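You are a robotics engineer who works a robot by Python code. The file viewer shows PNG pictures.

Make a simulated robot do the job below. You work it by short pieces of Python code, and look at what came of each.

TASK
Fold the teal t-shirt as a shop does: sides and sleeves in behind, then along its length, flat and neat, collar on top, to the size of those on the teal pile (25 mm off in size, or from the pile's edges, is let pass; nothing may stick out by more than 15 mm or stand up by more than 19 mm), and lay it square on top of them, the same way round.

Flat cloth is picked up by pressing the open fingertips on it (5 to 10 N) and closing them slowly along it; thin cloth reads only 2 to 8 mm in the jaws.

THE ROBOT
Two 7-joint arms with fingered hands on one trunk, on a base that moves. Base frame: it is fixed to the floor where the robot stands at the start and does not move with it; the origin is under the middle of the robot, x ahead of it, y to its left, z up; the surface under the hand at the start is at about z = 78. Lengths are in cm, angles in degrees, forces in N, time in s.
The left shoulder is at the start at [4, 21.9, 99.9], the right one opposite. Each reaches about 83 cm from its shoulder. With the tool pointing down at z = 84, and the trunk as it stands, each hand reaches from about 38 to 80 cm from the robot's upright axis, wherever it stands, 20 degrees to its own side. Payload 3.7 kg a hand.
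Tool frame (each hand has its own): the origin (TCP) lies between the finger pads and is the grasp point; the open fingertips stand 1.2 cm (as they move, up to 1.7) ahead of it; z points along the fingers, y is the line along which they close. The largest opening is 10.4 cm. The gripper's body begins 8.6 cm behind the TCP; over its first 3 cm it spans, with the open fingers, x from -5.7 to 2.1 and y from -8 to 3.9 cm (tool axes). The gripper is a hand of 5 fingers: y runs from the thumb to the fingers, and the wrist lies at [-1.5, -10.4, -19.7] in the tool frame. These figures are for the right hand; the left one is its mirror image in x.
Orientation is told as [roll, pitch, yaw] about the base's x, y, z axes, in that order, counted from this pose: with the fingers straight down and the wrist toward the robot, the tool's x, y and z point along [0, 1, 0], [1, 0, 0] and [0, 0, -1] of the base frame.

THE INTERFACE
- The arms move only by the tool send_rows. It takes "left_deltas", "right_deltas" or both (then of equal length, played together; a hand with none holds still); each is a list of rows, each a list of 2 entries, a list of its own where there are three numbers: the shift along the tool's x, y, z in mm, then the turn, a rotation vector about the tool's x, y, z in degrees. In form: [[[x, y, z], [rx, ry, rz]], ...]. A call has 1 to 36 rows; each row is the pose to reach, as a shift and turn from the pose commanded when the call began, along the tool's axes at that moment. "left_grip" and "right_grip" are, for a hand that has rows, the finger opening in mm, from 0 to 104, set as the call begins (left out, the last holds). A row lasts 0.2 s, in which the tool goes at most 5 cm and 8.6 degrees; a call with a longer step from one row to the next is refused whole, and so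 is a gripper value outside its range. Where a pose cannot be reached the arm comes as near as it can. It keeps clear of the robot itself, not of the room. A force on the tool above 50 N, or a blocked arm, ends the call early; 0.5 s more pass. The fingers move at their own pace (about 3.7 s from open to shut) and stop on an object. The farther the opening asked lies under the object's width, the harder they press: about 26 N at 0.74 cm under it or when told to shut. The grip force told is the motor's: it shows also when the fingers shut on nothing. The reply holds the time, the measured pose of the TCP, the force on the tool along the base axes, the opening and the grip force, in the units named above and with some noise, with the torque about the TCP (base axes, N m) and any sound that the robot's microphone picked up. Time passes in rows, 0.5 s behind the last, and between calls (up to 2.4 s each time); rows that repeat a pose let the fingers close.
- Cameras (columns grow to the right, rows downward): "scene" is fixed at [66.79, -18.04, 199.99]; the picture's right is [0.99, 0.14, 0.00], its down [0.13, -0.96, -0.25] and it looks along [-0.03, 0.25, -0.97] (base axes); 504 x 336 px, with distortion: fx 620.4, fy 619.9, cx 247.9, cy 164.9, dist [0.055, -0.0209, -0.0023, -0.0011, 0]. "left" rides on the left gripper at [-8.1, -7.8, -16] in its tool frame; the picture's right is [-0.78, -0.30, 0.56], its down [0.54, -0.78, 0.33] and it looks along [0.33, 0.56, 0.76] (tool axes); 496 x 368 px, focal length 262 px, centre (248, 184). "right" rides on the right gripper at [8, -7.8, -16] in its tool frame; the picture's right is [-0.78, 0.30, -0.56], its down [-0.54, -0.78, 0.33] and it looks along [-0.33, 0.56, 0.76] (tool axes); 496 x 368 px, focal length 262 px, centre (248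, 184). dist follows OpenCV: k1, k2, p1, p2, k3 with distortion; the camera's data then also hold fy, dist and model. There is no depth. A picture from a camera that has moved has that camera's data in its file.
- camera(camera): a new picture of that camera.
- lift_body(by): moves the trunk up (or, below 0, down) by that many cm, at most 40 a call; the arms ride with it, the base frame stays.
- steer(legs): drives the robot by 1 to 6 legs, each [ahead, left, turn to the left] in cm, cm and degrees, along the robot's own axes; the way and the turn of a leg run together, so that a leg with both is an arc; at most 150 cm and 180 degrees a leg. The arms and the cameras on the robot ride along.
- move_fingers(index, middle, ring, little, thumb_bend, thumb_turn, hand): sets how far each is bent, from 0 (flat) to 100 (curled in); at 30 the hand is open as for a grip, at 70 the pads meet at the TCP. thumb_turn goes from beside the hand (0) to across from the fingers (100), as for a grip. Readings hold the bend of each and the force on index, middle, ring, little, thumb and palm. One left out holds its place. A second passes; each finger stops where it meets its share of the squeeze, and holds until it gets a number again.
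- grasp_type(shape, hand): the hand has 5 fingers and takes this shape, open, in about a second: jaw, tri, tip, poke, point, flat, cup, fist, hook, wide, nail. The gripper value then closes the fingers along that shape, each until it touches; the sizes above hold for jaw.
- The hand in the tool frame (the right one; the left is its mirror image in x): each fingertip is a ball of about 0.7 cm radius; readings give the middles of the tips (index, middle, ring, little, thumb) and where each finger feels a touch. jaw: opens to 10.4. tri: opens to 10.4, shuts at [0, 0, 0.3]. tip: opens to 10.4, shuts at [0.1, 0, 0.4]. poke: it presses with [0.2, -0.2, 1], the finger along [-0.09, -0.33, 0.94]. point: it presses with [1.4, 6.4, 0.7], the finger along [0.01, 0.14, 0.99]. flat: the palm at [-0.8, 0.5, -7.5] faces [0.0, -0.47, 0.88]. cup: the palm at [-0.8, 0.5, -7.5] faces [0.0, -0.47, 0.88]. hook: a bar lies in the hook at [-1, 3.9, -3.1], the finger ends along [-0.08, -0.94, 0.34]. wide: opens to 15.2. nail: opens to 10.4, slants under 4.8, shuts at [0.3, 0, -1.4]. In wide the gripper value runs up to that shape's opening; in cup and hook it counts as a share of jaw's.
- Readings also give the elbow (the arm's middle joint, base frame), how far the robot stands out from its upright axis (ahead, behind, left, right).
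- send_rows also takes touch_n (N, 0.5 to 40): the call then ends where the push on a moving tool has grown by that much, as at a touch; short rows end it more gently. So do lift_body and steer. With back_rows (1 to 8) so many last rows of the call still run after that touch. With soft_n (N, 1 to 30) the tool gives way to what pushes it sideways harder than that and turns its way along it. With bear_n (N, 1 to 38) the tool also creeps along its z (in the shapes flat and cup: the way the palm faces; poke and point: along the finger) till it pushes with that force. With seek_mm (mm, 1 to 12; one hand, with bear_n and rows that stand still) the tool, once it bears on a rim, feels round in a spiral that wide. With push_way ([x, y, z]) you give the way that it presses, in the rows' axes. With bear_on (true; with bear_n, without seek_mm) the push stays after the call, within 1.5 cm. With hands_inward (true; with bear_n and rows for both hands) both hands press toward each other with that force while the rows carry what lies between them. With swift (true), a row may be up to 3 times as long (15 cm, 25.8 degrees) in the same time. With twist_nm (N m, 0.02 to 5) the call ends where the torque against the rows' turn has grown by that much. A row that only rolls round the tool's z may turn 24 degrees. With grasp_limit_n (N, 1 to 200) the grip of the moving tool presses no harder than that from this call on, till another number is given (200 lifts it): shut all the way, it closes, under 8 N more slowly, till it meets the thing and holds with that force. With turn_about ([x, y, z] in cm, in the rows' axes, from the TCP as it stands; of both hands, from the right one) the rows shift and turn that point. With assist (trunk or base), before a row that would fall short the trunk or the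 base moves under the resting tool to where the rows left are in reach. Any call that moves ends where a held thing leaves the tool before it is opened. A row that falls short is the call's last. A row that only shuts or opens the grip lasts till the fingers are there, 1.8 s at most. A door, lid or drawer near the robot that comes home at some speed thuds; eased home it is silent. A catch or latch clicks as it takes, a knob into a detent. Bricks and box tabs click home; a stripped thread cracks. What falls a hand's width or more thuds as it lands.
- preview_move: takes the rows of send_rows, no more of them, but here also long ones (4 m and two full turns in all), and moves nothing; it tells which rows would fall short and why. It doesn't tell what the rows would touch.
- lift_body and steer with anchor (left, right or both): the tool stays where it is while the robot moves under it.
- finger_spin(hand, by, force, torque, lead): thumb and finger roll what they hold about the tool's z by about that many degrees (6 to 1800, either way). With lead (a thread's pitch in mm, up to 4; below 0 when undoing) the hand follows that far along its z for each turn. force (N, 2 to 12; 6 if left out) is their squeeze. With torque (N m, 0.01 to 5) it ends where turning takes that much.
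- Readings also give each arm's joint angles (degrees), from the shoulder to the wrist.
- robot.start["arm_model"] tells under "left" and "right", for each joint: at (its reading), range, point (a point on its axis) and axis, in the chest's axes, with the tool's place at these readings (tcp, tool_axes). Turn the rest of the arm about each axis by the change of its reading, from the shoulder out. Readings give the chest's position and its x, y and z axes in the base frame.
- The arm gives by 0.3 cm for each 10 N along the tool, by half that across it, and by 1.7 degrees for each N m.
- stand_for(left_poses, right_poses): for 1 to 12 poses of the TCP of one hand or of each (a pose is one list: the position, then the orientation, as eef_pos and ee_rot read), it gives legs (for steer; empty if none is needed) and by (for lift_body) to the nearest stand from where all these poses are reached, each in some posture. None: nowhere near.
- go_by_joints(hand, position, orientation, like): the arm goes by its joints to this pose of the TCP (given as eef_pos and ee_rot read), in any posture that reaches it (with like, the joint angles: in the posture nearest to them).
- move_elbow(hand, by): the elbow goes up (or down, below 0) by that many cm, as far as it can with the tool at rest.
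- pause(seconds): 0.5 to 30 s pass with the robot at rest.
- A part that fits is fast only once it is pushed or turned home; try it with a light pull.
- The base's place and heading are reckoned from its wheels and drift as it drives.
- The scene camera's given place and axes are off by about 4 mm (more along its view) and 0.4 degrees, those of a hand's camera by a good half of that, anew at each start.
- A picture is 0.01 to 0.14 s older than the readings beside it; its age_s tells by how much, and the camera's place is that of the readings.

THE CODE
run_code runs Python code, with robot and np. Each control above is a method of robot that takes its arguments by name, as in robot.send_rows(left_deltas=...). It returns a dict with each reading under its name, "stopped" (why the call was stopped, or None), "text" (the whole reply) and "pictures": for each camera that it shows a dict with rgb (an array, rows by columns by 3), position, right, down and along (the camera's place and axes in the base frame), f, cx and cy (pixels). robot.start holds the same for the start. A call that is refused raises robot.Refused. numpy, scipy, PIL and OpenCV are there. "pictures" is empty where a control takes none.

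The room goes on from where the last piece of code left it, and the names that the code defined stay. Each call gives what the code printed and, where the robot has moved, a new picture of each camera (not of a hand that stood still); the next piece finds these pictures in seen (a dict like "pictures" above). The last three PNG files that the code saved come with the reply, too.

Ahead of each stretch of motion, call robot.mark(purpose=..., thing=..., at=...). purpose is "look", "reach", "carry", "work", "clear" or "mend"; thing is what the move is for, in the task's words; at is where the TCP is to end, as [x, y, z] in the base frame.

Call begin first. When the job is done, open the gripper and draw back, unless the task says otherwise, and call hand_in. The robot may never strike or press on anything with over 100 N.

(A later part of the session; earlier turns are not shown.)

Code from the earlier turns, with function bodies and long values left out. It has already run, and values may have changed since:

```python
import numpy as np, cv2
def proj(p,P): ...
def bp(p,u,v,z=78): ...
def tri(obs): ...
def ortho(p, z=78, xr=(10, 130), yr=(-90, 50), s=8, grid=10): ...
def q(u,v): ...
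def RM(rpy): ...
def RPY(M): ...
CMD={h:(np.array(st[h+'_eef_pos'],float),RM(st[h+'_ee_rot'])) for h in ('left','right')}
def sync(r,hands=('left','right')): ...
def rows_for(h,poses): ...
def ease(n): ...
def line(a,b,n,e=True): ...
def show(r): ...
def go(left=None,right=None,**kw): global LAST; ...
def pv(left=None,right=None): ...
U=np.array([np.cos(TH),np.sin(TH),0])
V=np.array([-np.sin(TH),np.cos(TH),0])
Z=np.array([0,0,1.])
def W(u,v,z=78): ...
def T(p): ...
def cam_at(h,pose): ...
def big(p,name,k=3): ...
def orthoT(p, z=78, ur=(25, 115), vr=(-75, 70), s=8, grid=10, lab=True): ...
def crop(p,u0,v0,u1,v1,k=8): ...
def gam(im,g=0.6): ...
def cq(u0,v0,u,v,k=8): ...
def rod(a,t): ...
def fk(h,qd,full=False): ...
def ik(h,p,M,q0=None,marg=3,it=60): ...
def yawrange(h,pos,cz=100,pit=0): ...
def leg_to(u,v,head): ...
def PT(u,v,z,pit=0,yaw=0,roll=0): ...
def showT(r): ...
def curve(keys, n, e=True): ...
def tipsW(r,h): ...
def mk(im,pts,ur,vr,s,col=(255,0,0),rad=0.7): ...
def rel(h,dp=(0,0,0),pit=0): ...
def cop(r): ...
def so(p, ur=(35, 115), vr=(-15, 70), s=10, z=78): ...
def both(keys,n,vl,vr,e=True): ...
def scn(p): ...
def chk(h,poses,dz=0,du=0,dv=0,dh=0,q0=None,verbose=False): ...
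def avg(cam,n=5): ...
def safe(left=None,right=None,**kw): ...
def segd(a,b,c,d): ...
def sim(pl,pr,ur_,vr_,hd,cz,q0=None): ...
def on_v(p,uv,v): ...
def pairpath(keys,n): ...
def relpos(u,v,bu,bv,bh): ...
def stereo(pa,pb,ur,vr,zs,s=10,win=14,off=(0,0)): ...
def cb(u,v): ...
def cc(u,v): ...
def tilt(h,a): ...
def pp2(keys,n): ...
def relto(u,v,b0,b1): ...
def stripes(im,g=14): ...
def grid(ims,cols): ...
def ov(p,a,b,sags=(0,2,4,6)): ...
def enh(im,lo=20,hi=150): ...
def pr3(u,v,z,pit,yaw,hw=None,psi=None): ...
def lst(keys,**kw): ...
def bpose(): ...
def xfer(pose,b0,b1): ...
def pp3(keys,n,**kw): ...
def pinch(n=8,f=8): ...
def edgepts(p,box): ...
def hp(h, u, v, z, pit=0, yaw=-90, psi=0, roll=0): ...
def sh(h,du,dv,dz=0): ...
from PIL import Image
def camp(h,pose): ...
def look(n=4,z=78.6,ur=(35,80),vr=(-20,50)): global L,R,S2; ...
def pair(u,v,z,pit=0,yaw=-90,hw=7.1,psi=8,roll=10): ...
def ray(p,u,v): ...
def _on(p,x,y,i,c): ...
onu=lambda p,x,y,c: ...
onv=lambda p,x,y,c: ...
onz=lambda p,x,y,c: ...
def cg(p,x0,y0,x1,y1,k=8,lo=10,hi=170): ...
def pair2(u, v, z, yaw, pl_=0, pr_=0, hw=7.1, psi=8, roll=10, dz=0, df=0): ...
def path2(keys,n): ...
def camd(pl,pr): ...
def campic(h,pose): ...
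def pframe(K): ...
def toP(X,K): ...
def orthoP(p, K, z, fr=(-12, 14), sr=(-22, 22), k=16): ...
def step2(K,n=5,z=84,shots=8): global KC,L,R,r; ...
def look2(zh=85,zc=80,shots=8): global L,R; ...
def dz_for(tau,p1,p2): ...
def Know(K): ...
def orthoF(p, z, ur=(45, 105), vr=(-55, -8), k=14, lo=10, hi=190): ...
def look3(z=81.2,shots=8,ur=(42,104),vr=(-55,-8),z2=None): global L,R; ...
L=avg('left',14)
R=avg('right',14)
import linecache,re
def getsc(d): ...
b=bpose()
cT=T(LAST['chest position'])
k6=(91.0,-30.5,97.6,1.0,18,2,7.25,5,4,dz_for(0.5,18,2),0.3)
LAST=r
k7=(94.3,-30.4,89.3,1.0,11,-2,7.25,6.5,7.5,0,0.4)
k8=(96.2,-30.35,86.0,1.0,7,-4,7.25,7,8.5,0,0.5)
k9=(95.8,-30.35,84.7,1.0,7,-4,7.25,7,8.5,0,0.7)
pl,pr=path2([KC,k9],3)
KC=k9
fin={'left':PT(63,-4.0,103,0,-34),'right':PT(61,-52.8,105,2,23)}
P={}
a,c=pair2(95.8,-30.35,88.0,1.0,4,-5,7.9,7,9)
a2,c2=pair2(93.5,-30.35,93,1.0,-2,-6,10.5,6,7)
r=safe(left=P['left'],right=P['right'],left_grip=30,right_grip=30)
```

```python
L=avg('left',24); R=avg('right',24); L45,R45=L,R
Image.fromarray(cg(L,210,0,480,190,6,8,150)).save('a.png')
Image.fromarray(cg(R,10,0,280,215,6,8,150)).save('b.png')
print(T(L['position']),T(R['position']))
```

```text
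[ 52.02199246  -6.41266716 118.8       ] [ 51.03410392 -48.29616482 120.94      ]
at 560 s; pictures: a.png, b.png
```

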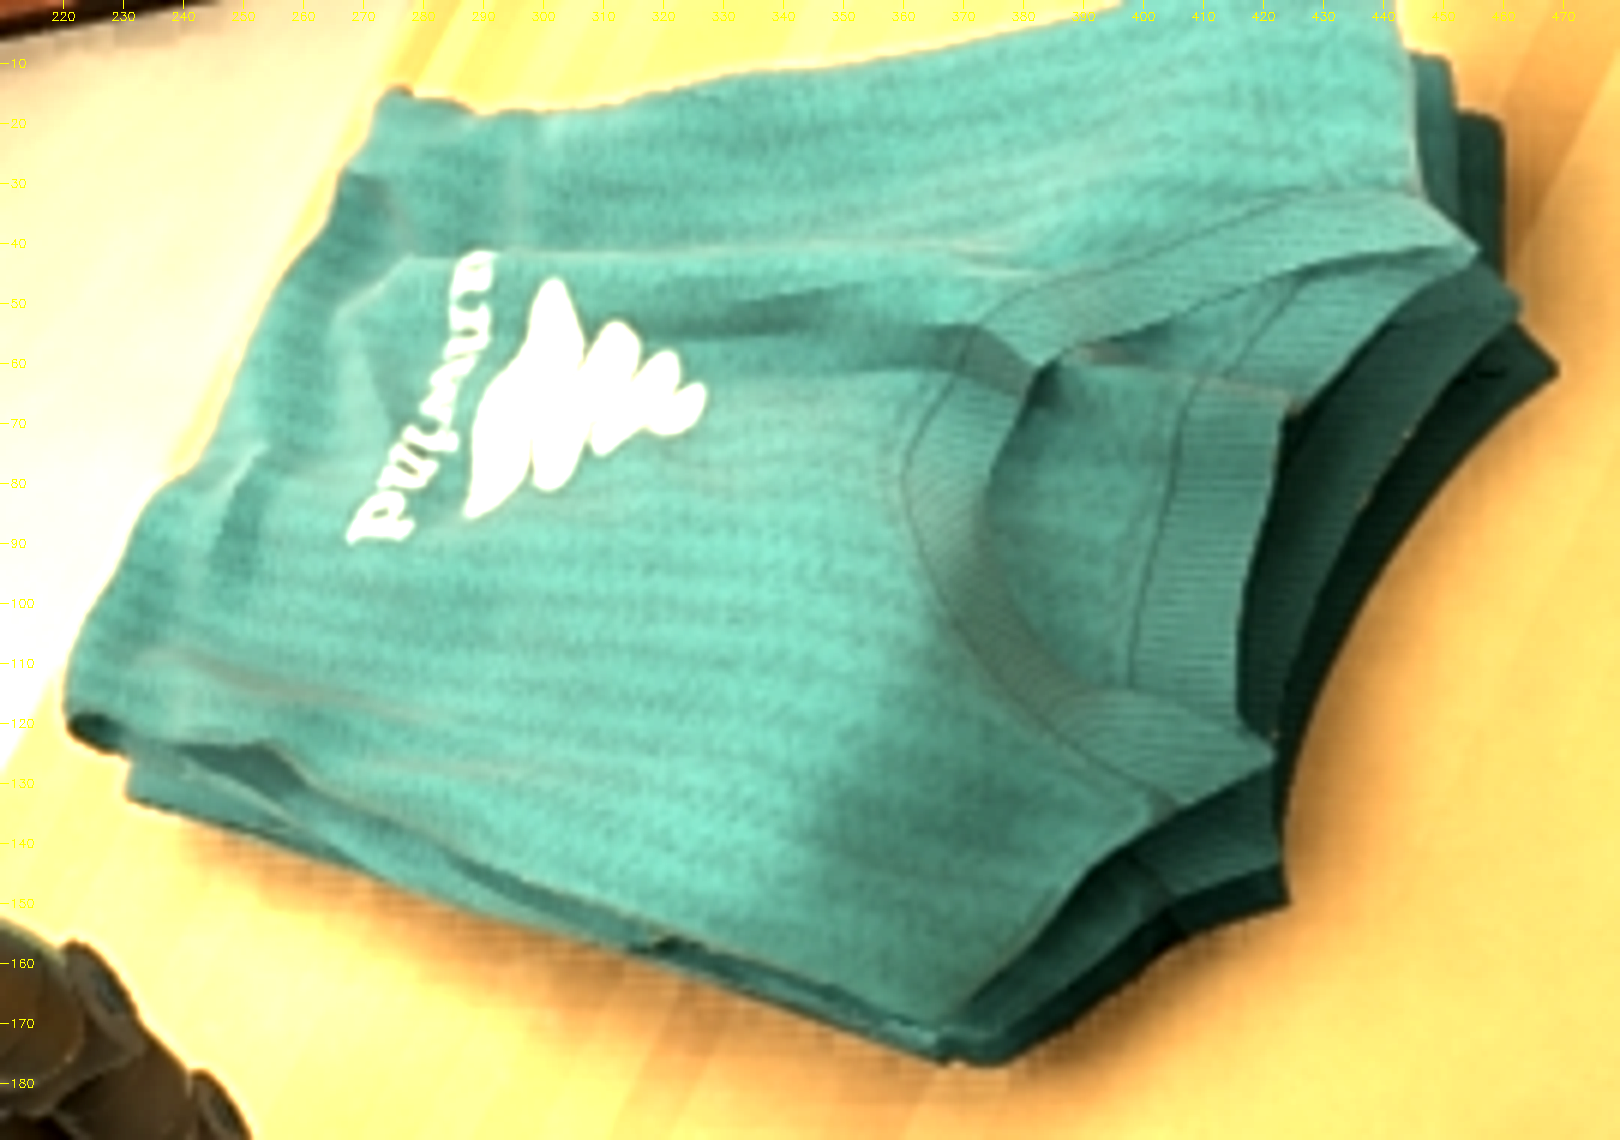

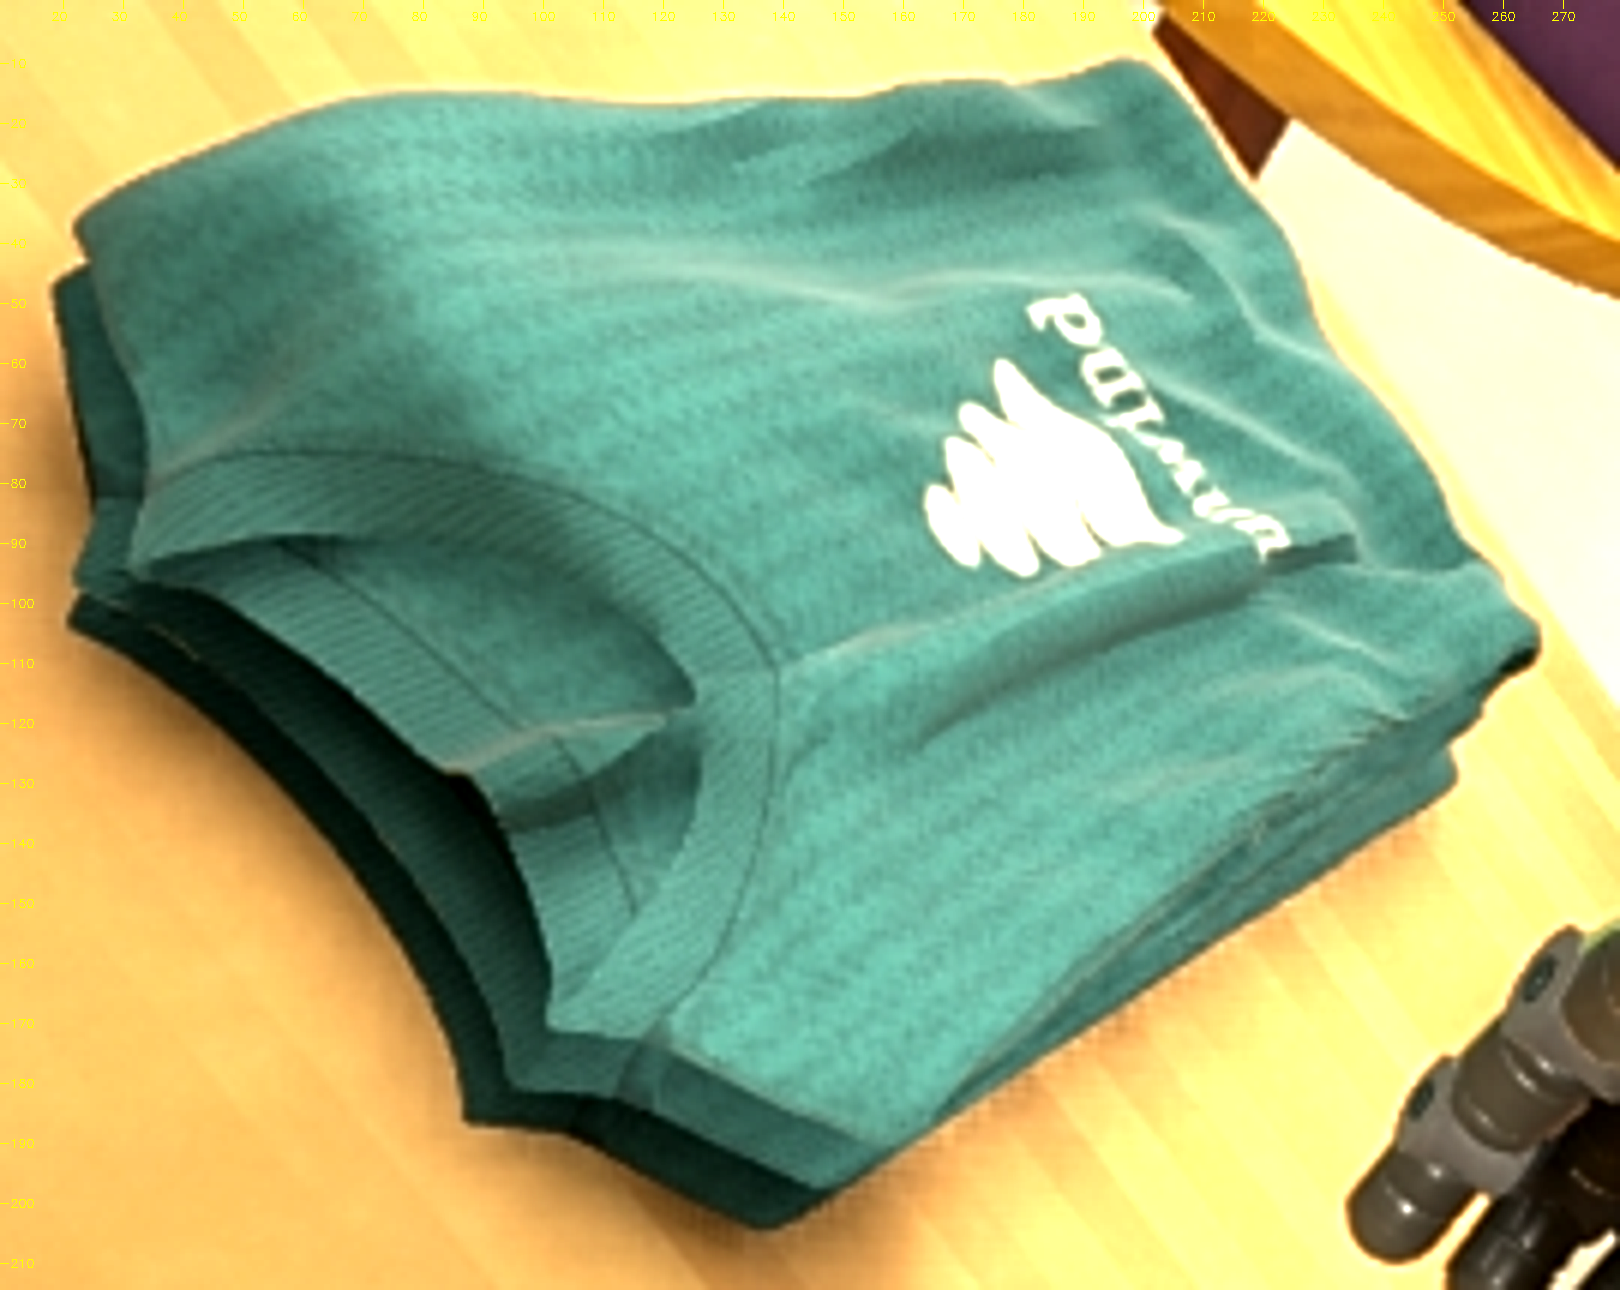

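```python
F={'my L tip':((421.5,127),(32,94)),'my R tip':((455.5,41.5),(101,170.5)),'p1 L tip':((423,143),(22.5,96.5)),'p0 L tip':((424.5,150),(21.5,103)),'p1 R tip':((462.5,50),(94,180.5)),'p0 R tip':((469,61),(87,186)),
'my L shoulder':((367,169),(22.5,38)),'R junction':((446,32),(120,172)),'L junction':((402,135),(35,79)),'back ridge':((423.5,66.5),(85,128.5)),'front ridge':((383.5,59.5),(125,118)),'d foot':((267,90),(190.5,48.5)),'d top':((277,89),(181,53)),
'big stone L':((287,85.5),(176.5,59.5)),'big stone R':((302,46),(206,89)),'top stone L':((319,72),(165,80.5)),'top stone R':((326,63.5),(171,94)),'far L':((220.5,118),(198,9.5)),'far R':((275,14.5),(266,106)),'ridge end':((277,42.5),(234,86)),'u':((291,42.5),(221,88))}
for k,(a,b) in F.items():
    X,e=tri([(L,*a),(R,*b)]); print(k,T(X).round(1),e[0],e[1])
```

```text
my L tip [ 61.7 -25.3  81.9] [-1.  -0.3] [-1.   0.4]
my R tip [ 62.7 -38.4  82.1] [0.8 0.2] [ 0.7 -0.4]
p1 L tip [ 61.1 -24.1  79.9] [-0.9 -0.3] [-0.9  0.3]
p0 L tip [ 60.9 -23.9  78.1] [-0.8 -0.3] [-0.8  0.3]
p1 R tip [ 61.8 -38.7  80.2] [1.8 0.3] [ 1.5 -0.9]
p0 R tip [ 60.9 -38.5  78.3] [0.9 0.2] [ 0.7 -0.4]
my L shoulder [ 65.3 -17.5  82.1] [-0.4 -0.2] [-0.4  0.2]
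R junction [ 64.4 -39.8  82.3] [0. 0.] [ 0.1 -0. ]
L junction [ 63.3 -23.6  82.1] [-0.2 -0. ] [-0.1  0. ]
back ridge [ 64.1 -32.9  83.9] [2.2 0.6] [ 1.9 -1.1]
front ridge [ 69.7 -33.6  84. ] [2.1 0.7] [ 1.9 -1.2]
d foot [ 89. -26.  84.] [-0.1 -0.1] [-0.1  0.1]
d top [ 86.4 -26.4  84.1] [0.6 0.3] [ 0.6 -0.5]
big stone L [ 84.5 -27.3  84.1] [0.7 0.4] [ 0.6 -0.5]
big stone R [ 84.9 -34.7  85.4] [0.4 0.2] [ 0.4 -0.3]
top stone L [ 79.3 -30.4  84.4] [0.5 0.3] [ 0.5 -0.3]
top stone R [ 79.2 -32.6  83.7] [1.  0.5] [ 0.9 -0.7]
far L [ 98.1 -18.   83.6] [-0.2 -0.1] [-0.2  0.2]
far R [ 96.8 -42.8  85. ] [0.7 0.5] [ 0.7 -0.6]
ridge end [ 92.3 -36.1  84.7] [0.3 0.2] [ 0.3 -0.2]
u [ 88.2 -35.6  85.3] [-0.1 -0. ] [-0.1  0.1]
at 560 s; pictures: none, as the robot has not moved
```

```python
def orthoG(p,z,ur,vr,k):
    vs=np.arange(vr[1],vr[0],-1/k); us=np.arange(ur[1],ur[0],-1/k)
    B,A=np.meshgrid(vs,us); zz=z if np.isscalar(z) else z[...,None]
    uv=proj(p,A[...,None]*U+B[...,None]*V+zz*Z); uv=np.nan_to_num(uv,nan=-10).astype(np.float32)
    g=p['g'] if 'g' in p else p['rgb'].astype(np.float32).mean(2)
    return cv2.remap(g,uv[...,0],uv[...,1],cv2.INTER_CUBIC)
def avgf(cam,n):
    ps=[robot.camera(camera=cam)['pictures'][cam] for i in range(n)]
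    m=np.mean([x['rgb'].astype(np.float32) for x in ps],0); p=dict(ps[-1]); p['rgb']=m.round().astype(np.uint8); p['g']=np.log(m[...,1]+m[...,2]+8).astype(np.float32)
    for k in ('position','right','down','along'): p[k]=np.mean([x[k] for x in ps],0)
    return p
def hmap(pa,pb,ur=(58,102),vr=(-48,-13),k=8,zs=np.arange(80.5,87.6,0.1),win=7,off=(0,0),s1=0.8,s2=3.5):
    pb=dict(pb); pb['position']=pb['position']+W(off[0],off[1],0)
    G=lambda x,s:cv2.GaussianBlur(x,(0,0),s); out=[]
    for z in zs:
        A=orthoG(pa,z,ur,vr,k);B=orthoG(pb,z,ur,vr,k); A=np.clip(G(A,s1)-G(A,s2),-.04,.04);B=np.clip(G(B,s1)-G(B,s2),-.04,.04)
        out.append(G(A*B,win)/np.sqrt(G(A*A,win)*G(B*B,win)+1e-12))
    return np.array(out),zs
def sgm(C,P1=0.012,P2=0.5):
    # semi-global smoothing of the cost volume (z,y,x), linear penalty
    C=(1-C).transpose(1,2,0).astype(np.float32); nz=C.shape[2]; D=np.minimum(np.abs(np.arange(nz)[:,None]-np.arange(nz)[None])*P1*10,P2*10).astype(np.float32); S=np.zeros_like(C)
    for ax in (0,1):
        for rev in (False,True):
            X=np.moveaxis(C,ax,0); X=X[::-1] if rev else X; Lr=np.zeros_like(X); Lr[0]=X[0]
            for i in range(1,len(X)):
                m=(Lr[i-1][:,:,None]+D[None]).min(1); Lr[i]=X[i]+m-m.min(1,keepdims=True)
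            Lr=Lr[::-1] if rev else Lr; S+=np.moveaxis(Lr,0,ax)
    return S.argmin(2)
def showH(H,Cq,ur,vr,k,lo=81.5,hi=86.5,up=2.5):
    im=cv2.applyColorMap(np.clip((H-lo)/(hi-lo)*255,0,255).astype(np.uint8),cv2.COLORMAP_TURBO)[...,::-1].copy()
    im=(im*np.clip(0.35+Cq*1.6,0.25,1)[...,None]).astype(np.uint8); im=cv2.resize(im,None,fx=up,fy=up); kk=k*up
    for u in np.arange(ur[0]+2,ur[1],3.):
        for v in np.arange(vr[0]+2,vr[1],3.):
            cv2.putText(im,f'{H[int((ur[1]-u)*k),int((vr[1]-v)*k)]-80:.1f}',(int((vr[1]-v)*kk)-11,int((ur[1]-u)*kk)+4),0,0.42,(0,0,0),1)
    for v in range(-45,-10,5): cv2.putText(im,str(v),(int((vr[1]-v)*kk)-12,12),0,0.45,(255,255,255),1)
    for u in range(60,101,5): cv2.putText(im,str(u),(1,int((ur[1]-u)*kk)+4),0,0.45,(255,255,255),1)
    return im
La=avgf('left',40); Ra=avgf('right',40)
ur,vr,k=(58,102),(-48,-13),8
for du in (-0.6,-0.4,-0.2,0,0.2,0.4,0.6):
    C,zs=hmap(La,Ra,zs=np.arange(82,86.1,0.15),off=(du,0)); print(du,C.max(0)[40:280,40:230].mean().round(3))
```

```text
-0.6 0.377
-0.4 0.381
-0.2 0.405
0 0.453
0.2 0.493
0.4 0.478
0.6 0.431
at 560 s; pictures: none, as the robot has not moved
```

```python
C,zs=hmap(La,Ra,off=(0.25,0),win=5,zs=np.arange(80.5,87.6,0.1))
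I=sgm(C,P1=0.02,P2=0.4); H=zs[I]; Cq=np.take_along_axis(C,I[None],0)[0]
H=cv2.GaussianBlur(H.astype(np.float32),(0,0),1.5)
o=np.exp(orthoG(La,H,ur,vr,k)); o2=np.exp(orthoG(Ra,H,ur,vr,k))
g=lambda x:cv2.resize(np.repeat(np.clip((x-40)/200*255,0,255).astype(np.uint8)[...,None],3,2),None,fx=2.5,fy=2.5)
Image.fromarray(np.hstack([showH(H,Cq,ur,vr,k),g((o+o2)/2)])).save('a.png')
H45=H
```

```text
at 560 s; pictures: a.png
```

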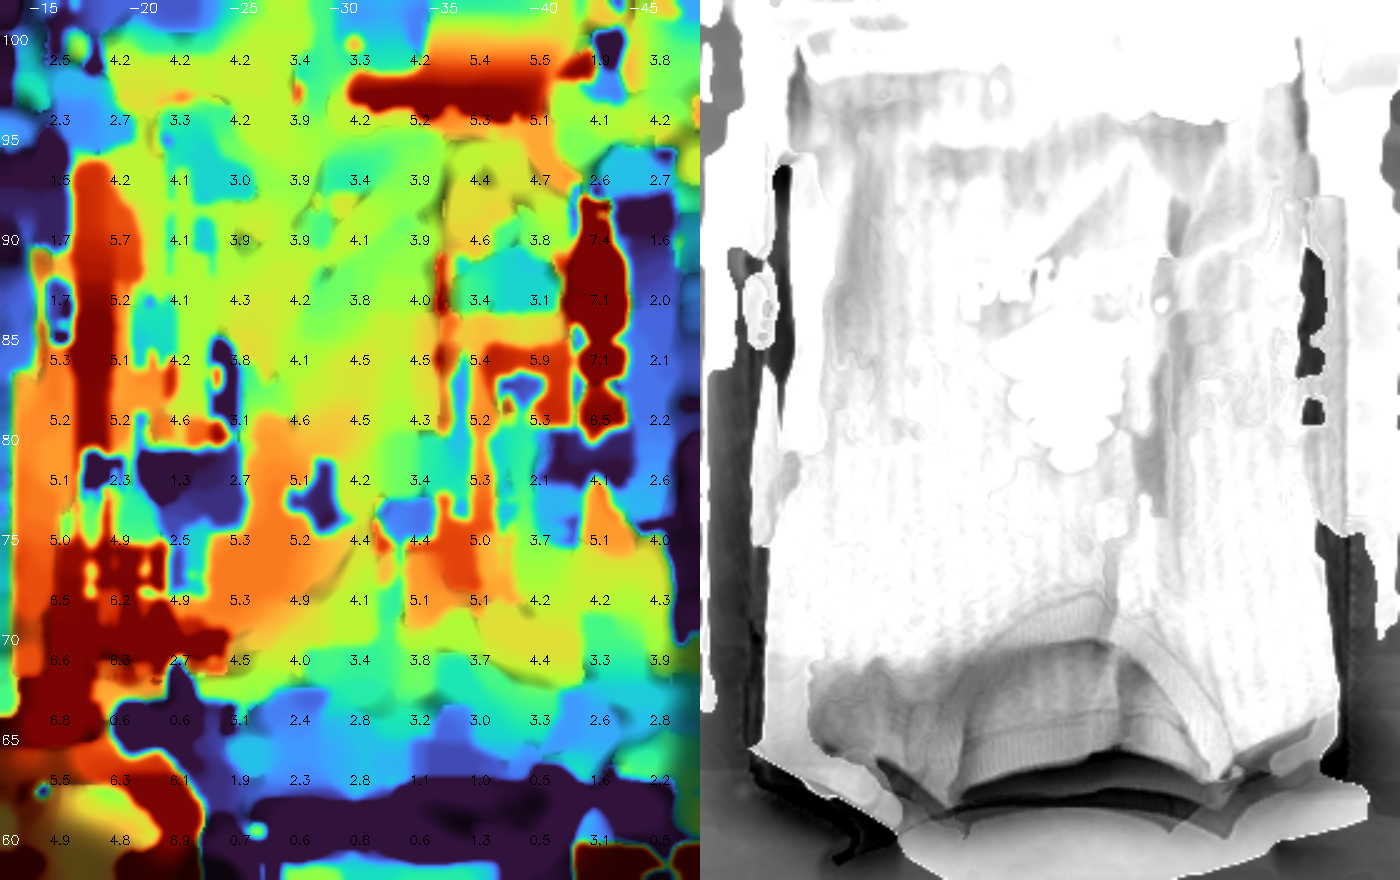

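```python
def curve_match(pa,ptsa,pb,ptsb,zs=np.arange(79,89,0.05)):
    Bq=np.array(ptsb,float); t=np.linspace(0,len(Bq)-1,400); Bq=np.c_[np.interp(t,range(len(Bq)),Bq[:,0]),np.interp(t,range(len(Bq)),Bq[:,1])]
    for x,y in ptsa:
        X=np.array([bp(pa,x,y,z) for z in zs]); q=proj(pb,X); d=np.linalg.norm(q[:,None]-Bq[None],axis=2).min(1); i=d.argmin(); print('  ',(x,y),T(X[i]).round(1),round(d[i],1))
Rb=dict(R); Rb['position']=R['position']+W(0.25,0,0)
print('left edge'); curve_match(Rb,[(22.5,38),(30,30),(45,23),(60,17.5),(75,15),(90,15),(105,16.5),(120,17),(135,16),(150,16),(165,13.5),(180,13),(190,11),(198,9.5)],L,[(221,118),(228,119),(240,123),(255,123),(262,130),(280,139),(300,148),(320,155),(340,161),(367,169)])
print('right edge'); curve_match(L,[(275,14.5),(290,18.5),(305,17.5),(320,14),(335,11.5),(350,10),(365,7),(380,4),(395,0)],Rb,[(155,190),(165,183),(180,166),(195,152),(210,140),(225,129),(238,119),(250,114),(258,110),(266,106)])
print('pile edges'); 
for nm,p,pt,z in (('p far-left low',L,(230,132),79),('p near-left low',L,(377,177),78.6),('p far-right low',Rb,(252,130),79),('p near-right low',Rb,(137,204),78.6),('p near-right top',Rb,(146,197),80.5),('my near-right',Rb,(155,190),82.3)):
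    print(nm,T(bp(p,*pt,z)).round(1))
for z in (83,84,85): print(z,[T(bp(L,*pt,z)).round(1)[:2].tolist() for pt in ((221,112),(228,95),(236,81),(245,74),(252,52),(260,41),(266,29),(273,15))],[T(bp(Rb,*pt,z)).round(1)[:2].tolist() for pt in ((203,12),(214,24),(224,40),(230,56),(243,70),(252,88),(260,98),(266,106))])
```

```text
left edge
   (22.5, 38) [ 65.6 -17.5  82.1] 0.2
   (30, 30) [ 66.8 -17.2  83. ] 0.3
   (45, 23) [ 68.9 -17.   83.6] 0.2
   (60, 17.5) [ 71.1 -16.8  84.1] 0.2
   (75, 15) [ 73.2 -16.8  84.2] 0.1
   (90, 15) [ 75.5 -16.9  84. ] 0.2
   (105, 16.5) [ 77.8 -17.2  83.7] 0.1
   (120, 17) [ 80.4 -17.5  83.6] 0.1
   (135, 16) [ 83.  -17.8  83.7] 0.2
   (150, 16) [ 85.8 -18.3  83.9] 0.1
   (165, 13.5) [ 89.  -18.4  84.2] 0.1
   (180, 13) [ 93.1 -18.2  83.6] 0.1
   (190, 11) [ 95.9 -18.2  83.7] 0.1
   (198, 9.5) [ 98.2 -18.1  83.7] 1.6
right edge
   (275, 14.5) [ 96.9 -42.8  85.1] 1.1
   (290, 18.5) [ 93.1 -42.4  84.1] 0.1
   (305, 17.5) [ 89.1 -42.2  84.3] 0.1
   (320, 14) [ 85.6 -42.3  84.7] 0.2
   (335, 11.5) [ 82.6 -42.6  84.7] 0.1
   (350, 10) [ 79.9 -42.8  84.5] 0.1
   (365, 7) [ 77.3 -43.1  84.6] 0.1
   (380, 4) [ 74.9 -43.3  84.6] 0.2
   (395, 0) [ 72.8 -43.7  84.7] 0.2
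pile edges
p far-left low [ 98.3 -17.   79. ]
p near-left low [ 64.7 -17.9  78.6]
p far-right low [ 95.3 -44.9  79. ]
p near-right low [ 65.  -44.6  78.6]
p near-right top [ 66.1 -44.7  80.5]
my near-right [ 67.1 -44.7  82.3]
83 [[99.6, -19.6], [100.4, -23.8], [100.4, -27.5], [98.7, -29.5], [100.4, -35.1], [99.8, -38.1], [100.0, -41.2], [100.3, -45.0]] [[100.0, -18.2], [100.8, -21.4], [100.4, -25.4], [99.0, -29.2], [99.9, -33.1], [98.8, -37.5], [99.1, -40.3], [99.2, -42.5]]
84 [[98.3, -19.2], [99.1, -23.3], [99.0, -26.9], [97.4, -28.8], [99.1, -34.3], [98.5, -37.2], [98.7, -40.3], [99.0, -43.9]] [[98.7, -19.0], [99.5, -22.1], [99.1, -26.0], [97.7, -29.7], [98.6, -33.5], [97.6, -37.8], [97.9, -40.5], [98.0, -42.6]]
85 [[97.0, -18.8], [97.7, -22.9], [97.7, -26.3], [96.1, -28.2], [97.7, -33.5], [97.1, -36.3], [97.4, -39.3], [97.6, -42.8]] [[97.5, -19.8], [98.2, -22.8], [97.9, -26.6], [96.5, -30.2], [97.3, -33.9], [96.3, -38.1], [96.6, -40.7], [96.7, -42.8]]
at 560 s; pictures: none, as the robot has not moved
```

```python
Image.fromarray(cg(La,215,105,385,185,10,10,150)).save('a.png')
Image.fromarray(cg(Ra,130,85,275,210,10,10,130)).save('b.png')
Lp=avgf('left',1)
for z in (80.5,81.5,82.3,83):
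    print(z,[T(bp(La,*pt,z)).round(1)[:2].tolist() for pt in ((232,125),(245,128),(258,137),(275,146),(295,153),(315,158),(322,156))])
for z in (80.5,81.5,82.3,83):
    print(z,[T(bp(Rb,*pt,z)).round(1)[:2].tolist() for pt in ((170,182),(190,164),(210,148),(230,134),(250,123),(258,116))])
```

```text
80.5 [[97.1, -18.2], [93.0, -18.5], [88.3, -17.5], [83.3, -16.8], [78.5, -16.8], [74.4, -17.1], [73.4, -17.8]]
81.5 [[96.0, -17.9], [91.9, -18.2], [87.4, -17.2], [82.5, -16.6], [77.8, -16.5], [73.8, -16.8], [72.9, -17.5]]
82.3 [[95.0, -17.7], [91.0, -17.9], [86.6, -17.0], [81.8, -16.4], [77.2, -16.3], [73.4, -16.6], [72.4, -17.3]]
83 [[94.2, -17.5], [90.3, -17.7], [86.0, -16.8], [81.3, -16.2], [76.8, -16.1], [73.0, -16.4], [72.0, -17.1]]
80.5 [[70.7, -44.8], [75.9, -44.0], [81.5, -43.5], [87.7, -43.2], [94.5, -43.5], [98.0, -43.1]]
81.5 [[70.3, -44.8], [75.3, -44.1], [80.8, -43.6], [86.8, -43.4], [93.4, -43.6], [96.8, -43.2]]
82.3 [[69.9, -44.9], [74.8, -44.2], [80.2, -43.7], [86.1, -43.5], [92.5, -43.7], [95.9, -43.3]]
83 [[69.5, -45.0], [74.3, -44.3], [79.6, -43.8], [85.5, -43.6], [91.8, -43.8], [95.1, -43.4]]
at 560 s; pictures: a.png, b.png
```

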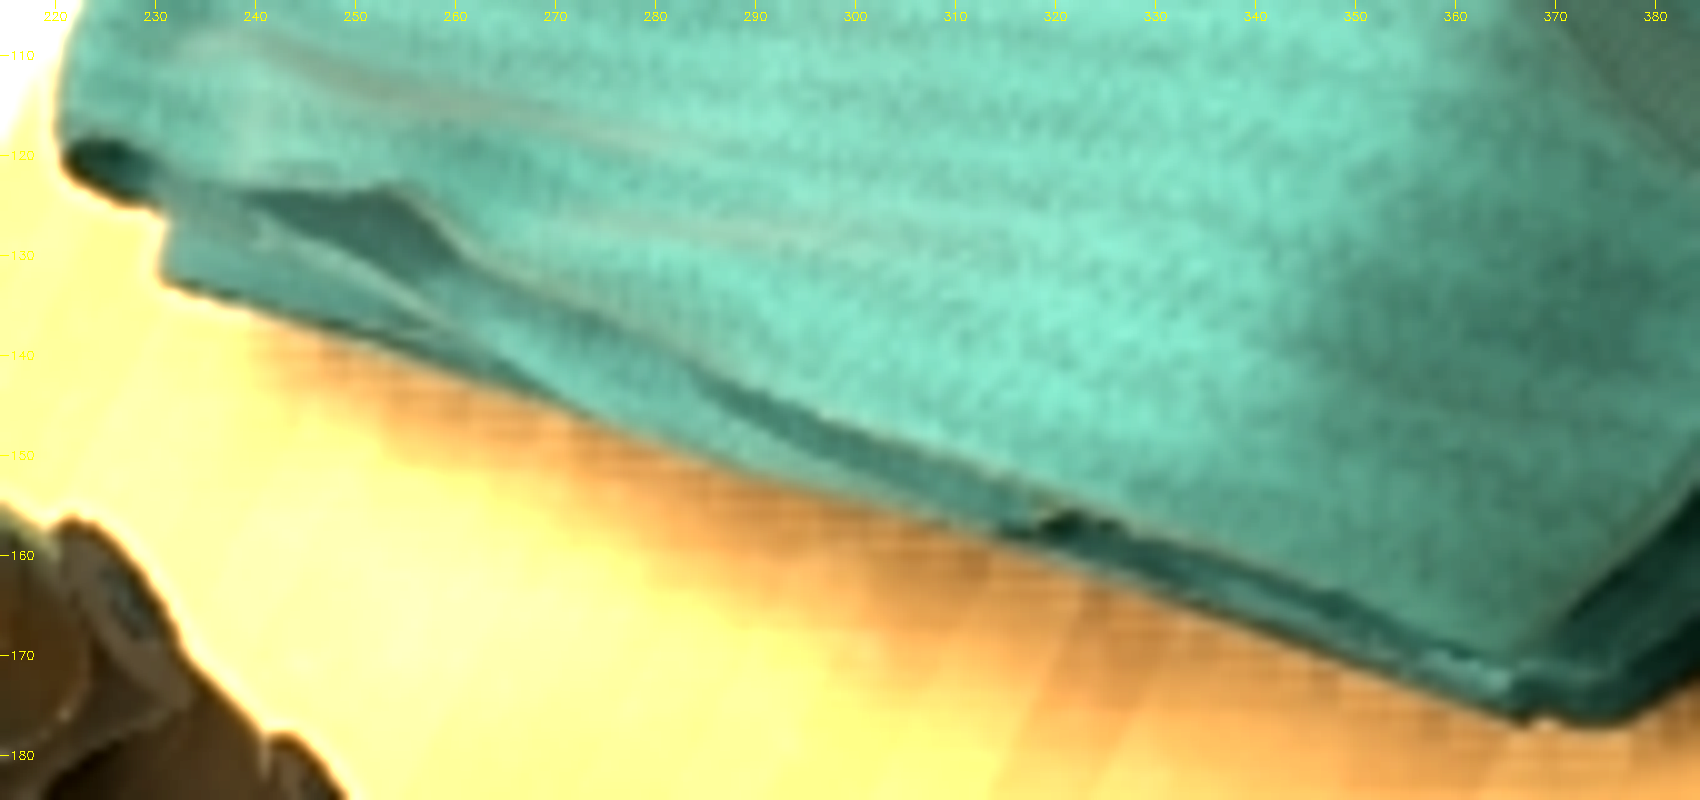

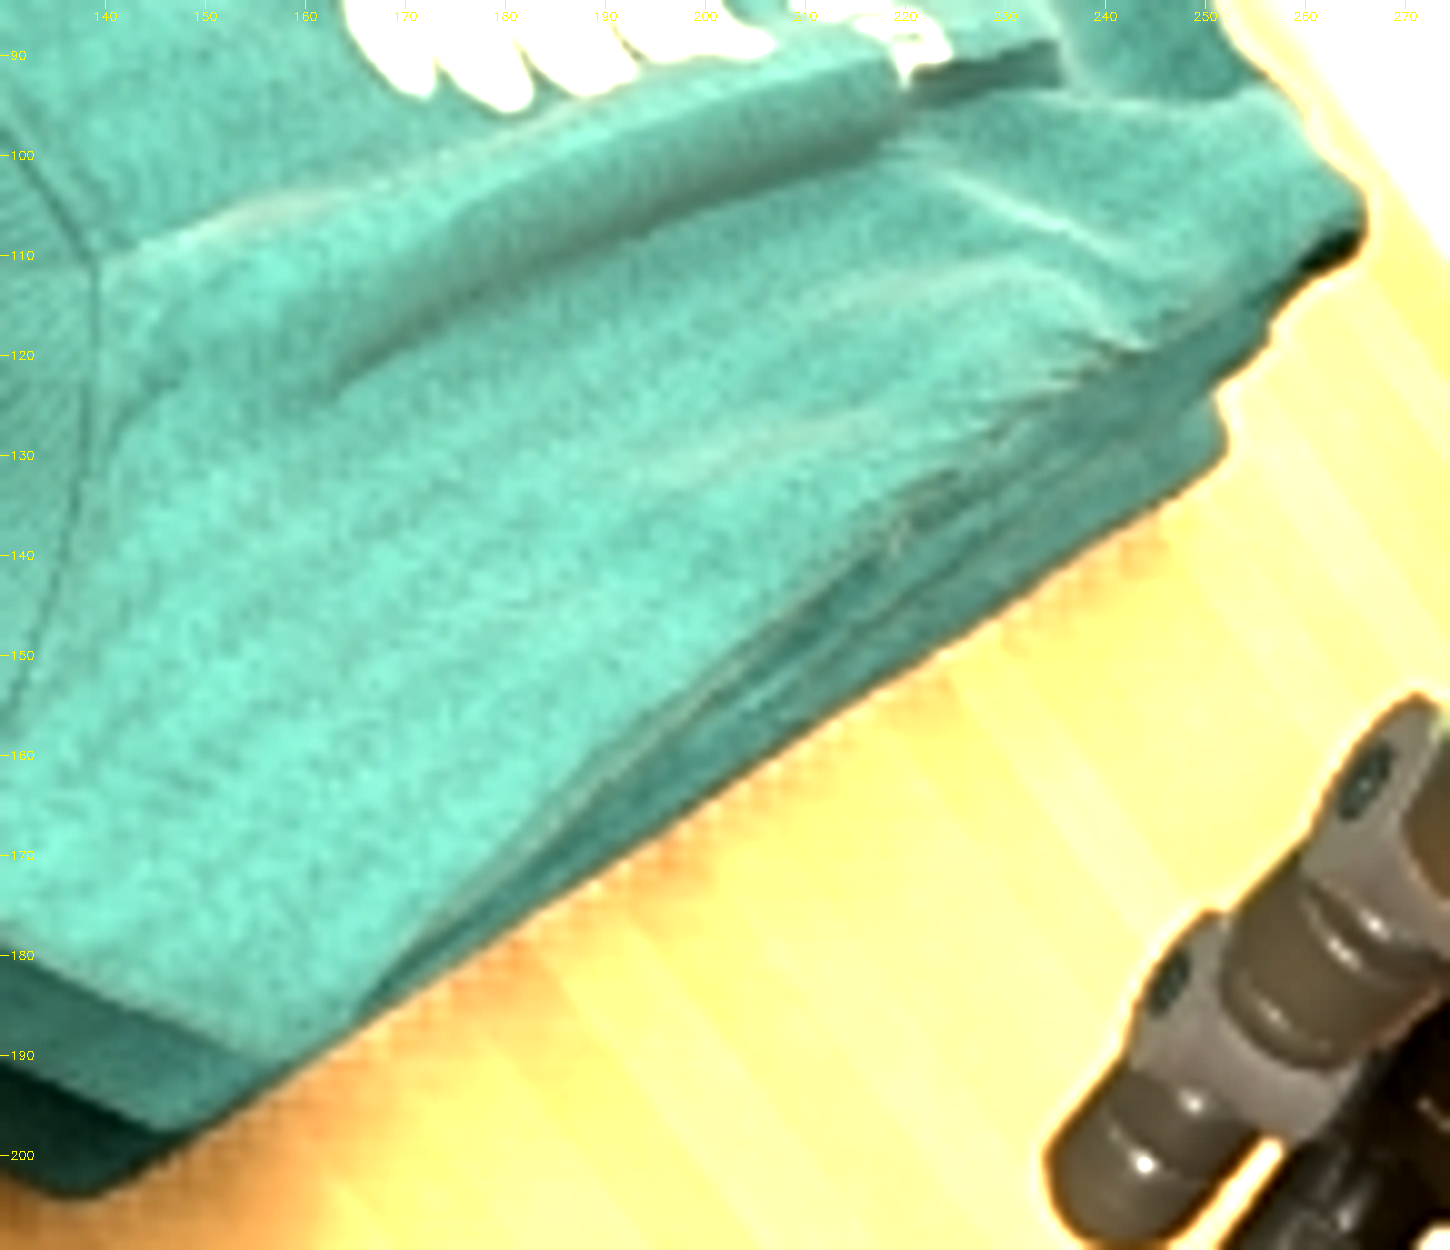

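```python
for pt in ((165,123),(185,110),(200,103),(218,98),(234,93)): print([T(bp(Rb,*pt,z)).round(1).tolist() for z in (83.5,84.2)])
tg=hp('right',83,-38.9,86.6,0.8,1.0,0,-2)
pr=curve([CMD['right'],hp('right',75,-44,97,1,8,0,-1),hp('right',82,-39.3,89.5,0.8,2,0,-2),tg],16)
robot.mark(purpose="reach",thing="teal t-shirt, beside the ridge on its top",at=W(83,-38.9,84.5).round(1).tolist())
r=safe(right=pr,right_grip=90); showT(r); print(r['right_fingertips'])
print([T(x).round(1).tolist() for x in tipsW(r,'right')])
R=avg('right',10); L=avg('left',6)
Image.fromarray(np.hstack([enh(L['rgb'],10,170),enh(R['rgb'],10,170)])).resize((1736,644),Image.LANCZOS).save('a.png')
```

```text
[[74.9, -36.6, 83.5], [74.5, -36.8, 84.2]]
[[79.8, -36.0, 83.5], [79.3, -36.3, 84.2]]
[[83.5, -36.0, 83.5], [82.9, -36.2, 84.2]]
[[88.0, -36.5, 83.5], [87.3, -36.8, 84.2]]
[[92.6, -37.0, 83.5], [91.8, -37.2, 84.2]]
t 563.5 stopped None
left [ 63.    -3.93 102.84] [ -0.1   0.  -33.8] F [ 0.   0.5 -0.3] gap 3.0 gf 0.1 ff [0.0, 0.0, 0.0, 0.0, 0.0, 0.0] q [124.4, 80.8, -100.2, 131.6, 95.5, -69.8, 24.1] elb [ 38.  26. 115.]
right [ 82.98 -38.83  86.48] [-2.   0.9  1.2] F [0.3 1.  0.2] gap 8.9 gf 0.0 ff [0.0, 0.0, 0.0, 0.0, 0.0, 0.0] q [90.4, 26.1, -99.4, 86.3, -122.8, 63.6, -115.4] elb [ 55. -63. 111.]
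base [ 24.1 -26.7] -4.2 chest [ 24.3 -26.2 111.2] out [67.0, 37.0, 60.0, 41.0]
[[0.6, 5.12, 0.38], [-1.15, 5.23, 0.44], [-2.75, 5.18, 0.02], [-4.34, 4.98, -1.48], [-0.03, -5.32, 0.31]]
[[88.1, -38.1, 86.0], [88.2, -39.9, 86.0], [88.2, -41.5, 86.5], [88.1, -43.0, 88.0], [77.7, -39.0, 86.3]]
at 563 s; pictures: scene, right, a.png
```

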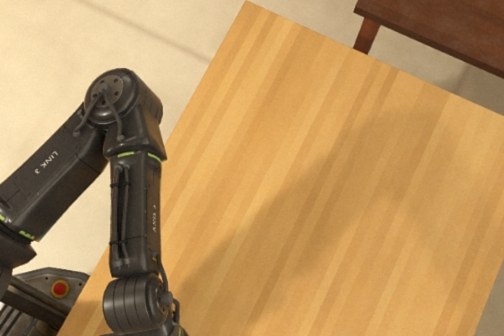

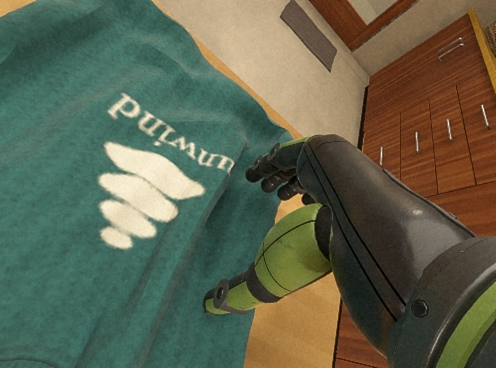

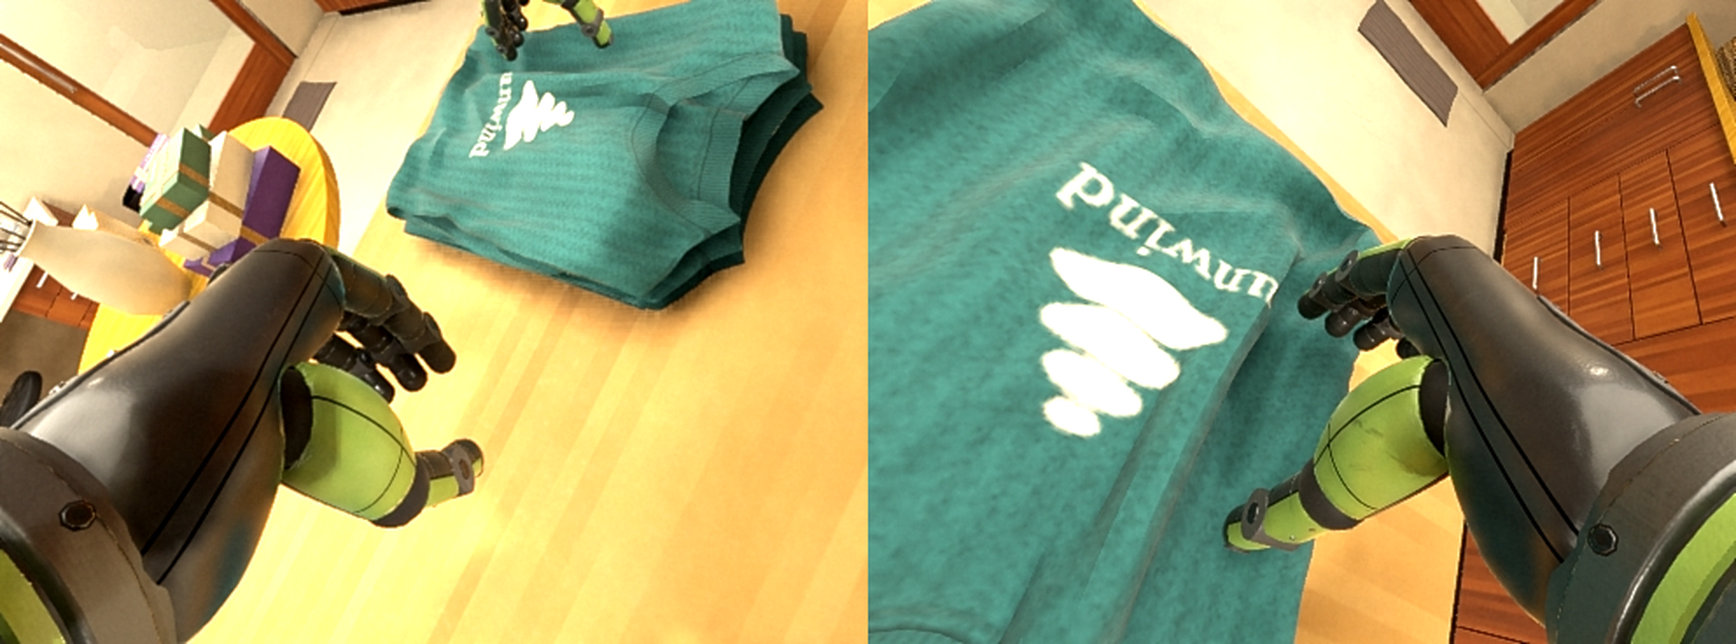

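```python
robot.mark(purpose="work",thing="teal t-shirt, smoothing its top to the right",at=W(83,-40.8,84).round(1).tolist())
tg=hp('right',83,-38.8,85.3,-0.5,1.0,0,-2)
r=go(right=line(CMD['right'],tg,2,False)+[tg]*7,bear_n=3.5); showT(r)
R=avg('right',6); A_=R
r=go(right=line(CMD['right'],sh('right',0,-2.0),7),bear_n=3.5); showT(r)
R=avg('right',10); L=avgf('left',16)
Image.fromarray(np.hstack([enh(A_['rgb'],10,170),enh(R['rgb'],10,170)])).resize((1736,644),Image.LANCZOS).save('a.png')
Image.fromarray(cg(L,210,0,480,190,6,8,150)).save('b.png')
```

```text
t 565.6 stopped None
left [ 63.    -3.93 102.84] [ -0.1   0.  -33.8] F [-0.   0.3 -0.3] gap 3.0 gf 0.0 ff [0.0, 0.0, 0.0, 0.0, 0.1, 0.1] q [124.4, 80.8, -100.2, 131.6, 95.5, -69.8, 24.1] elb [ 38.  26. 115.]
right [ 83.03 -38.85  84.05] [-1.9 -0.4  1.2] F [0.3 1.5 1.3] gap 8.9 gf 0.0 ff [0.0, 0.1, 0.0, 0.0, 0.0, 0.0] q [87.8, 26.1, -100.6, 86.4, -127.2, 61.3, -112.6] elb [ 55. -63. 110.]
base [ 24.1 -26.7] -4.2 chest [ 24.3 -26.2 111.2] out [67.0, 37.0, 60.0, 41.0]
t 567.7 stopped None
left [ 62.99  -3.92 102.85] [ -0.1  -0.1 -33.8] F [-0.1  0.4 -0.5] gap 3.0 gf 0.2 ff [0.1, 0.0, 0.1, 0.1, 0.0, 0.0] q [124.4, 80.8, -100.2, 131.5, 95.4, -69.7, 24.1] elb [ 38.  26. 115.]
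right [ 83.07 -40.77  83.85] [-1.9 -0.5  1.3] F [0.2 3.  2.8] gap 9.32 gf 7.2 ff [0.1, 0.0, 0.0, 0.0, 0.0, 0.1] q [87.7, 28.8, -100.8, 87.1, -127.0, 59.8, -114.1] elb [ 54. -64. 110.]
base [ 24.1 -26.7] -4.2 chest [ 24.2 -26.2 111.2] out [67.0, 37.0, 60.0, 42.0]
at 569 s; pictures: scene, right, a.png, b.png
```

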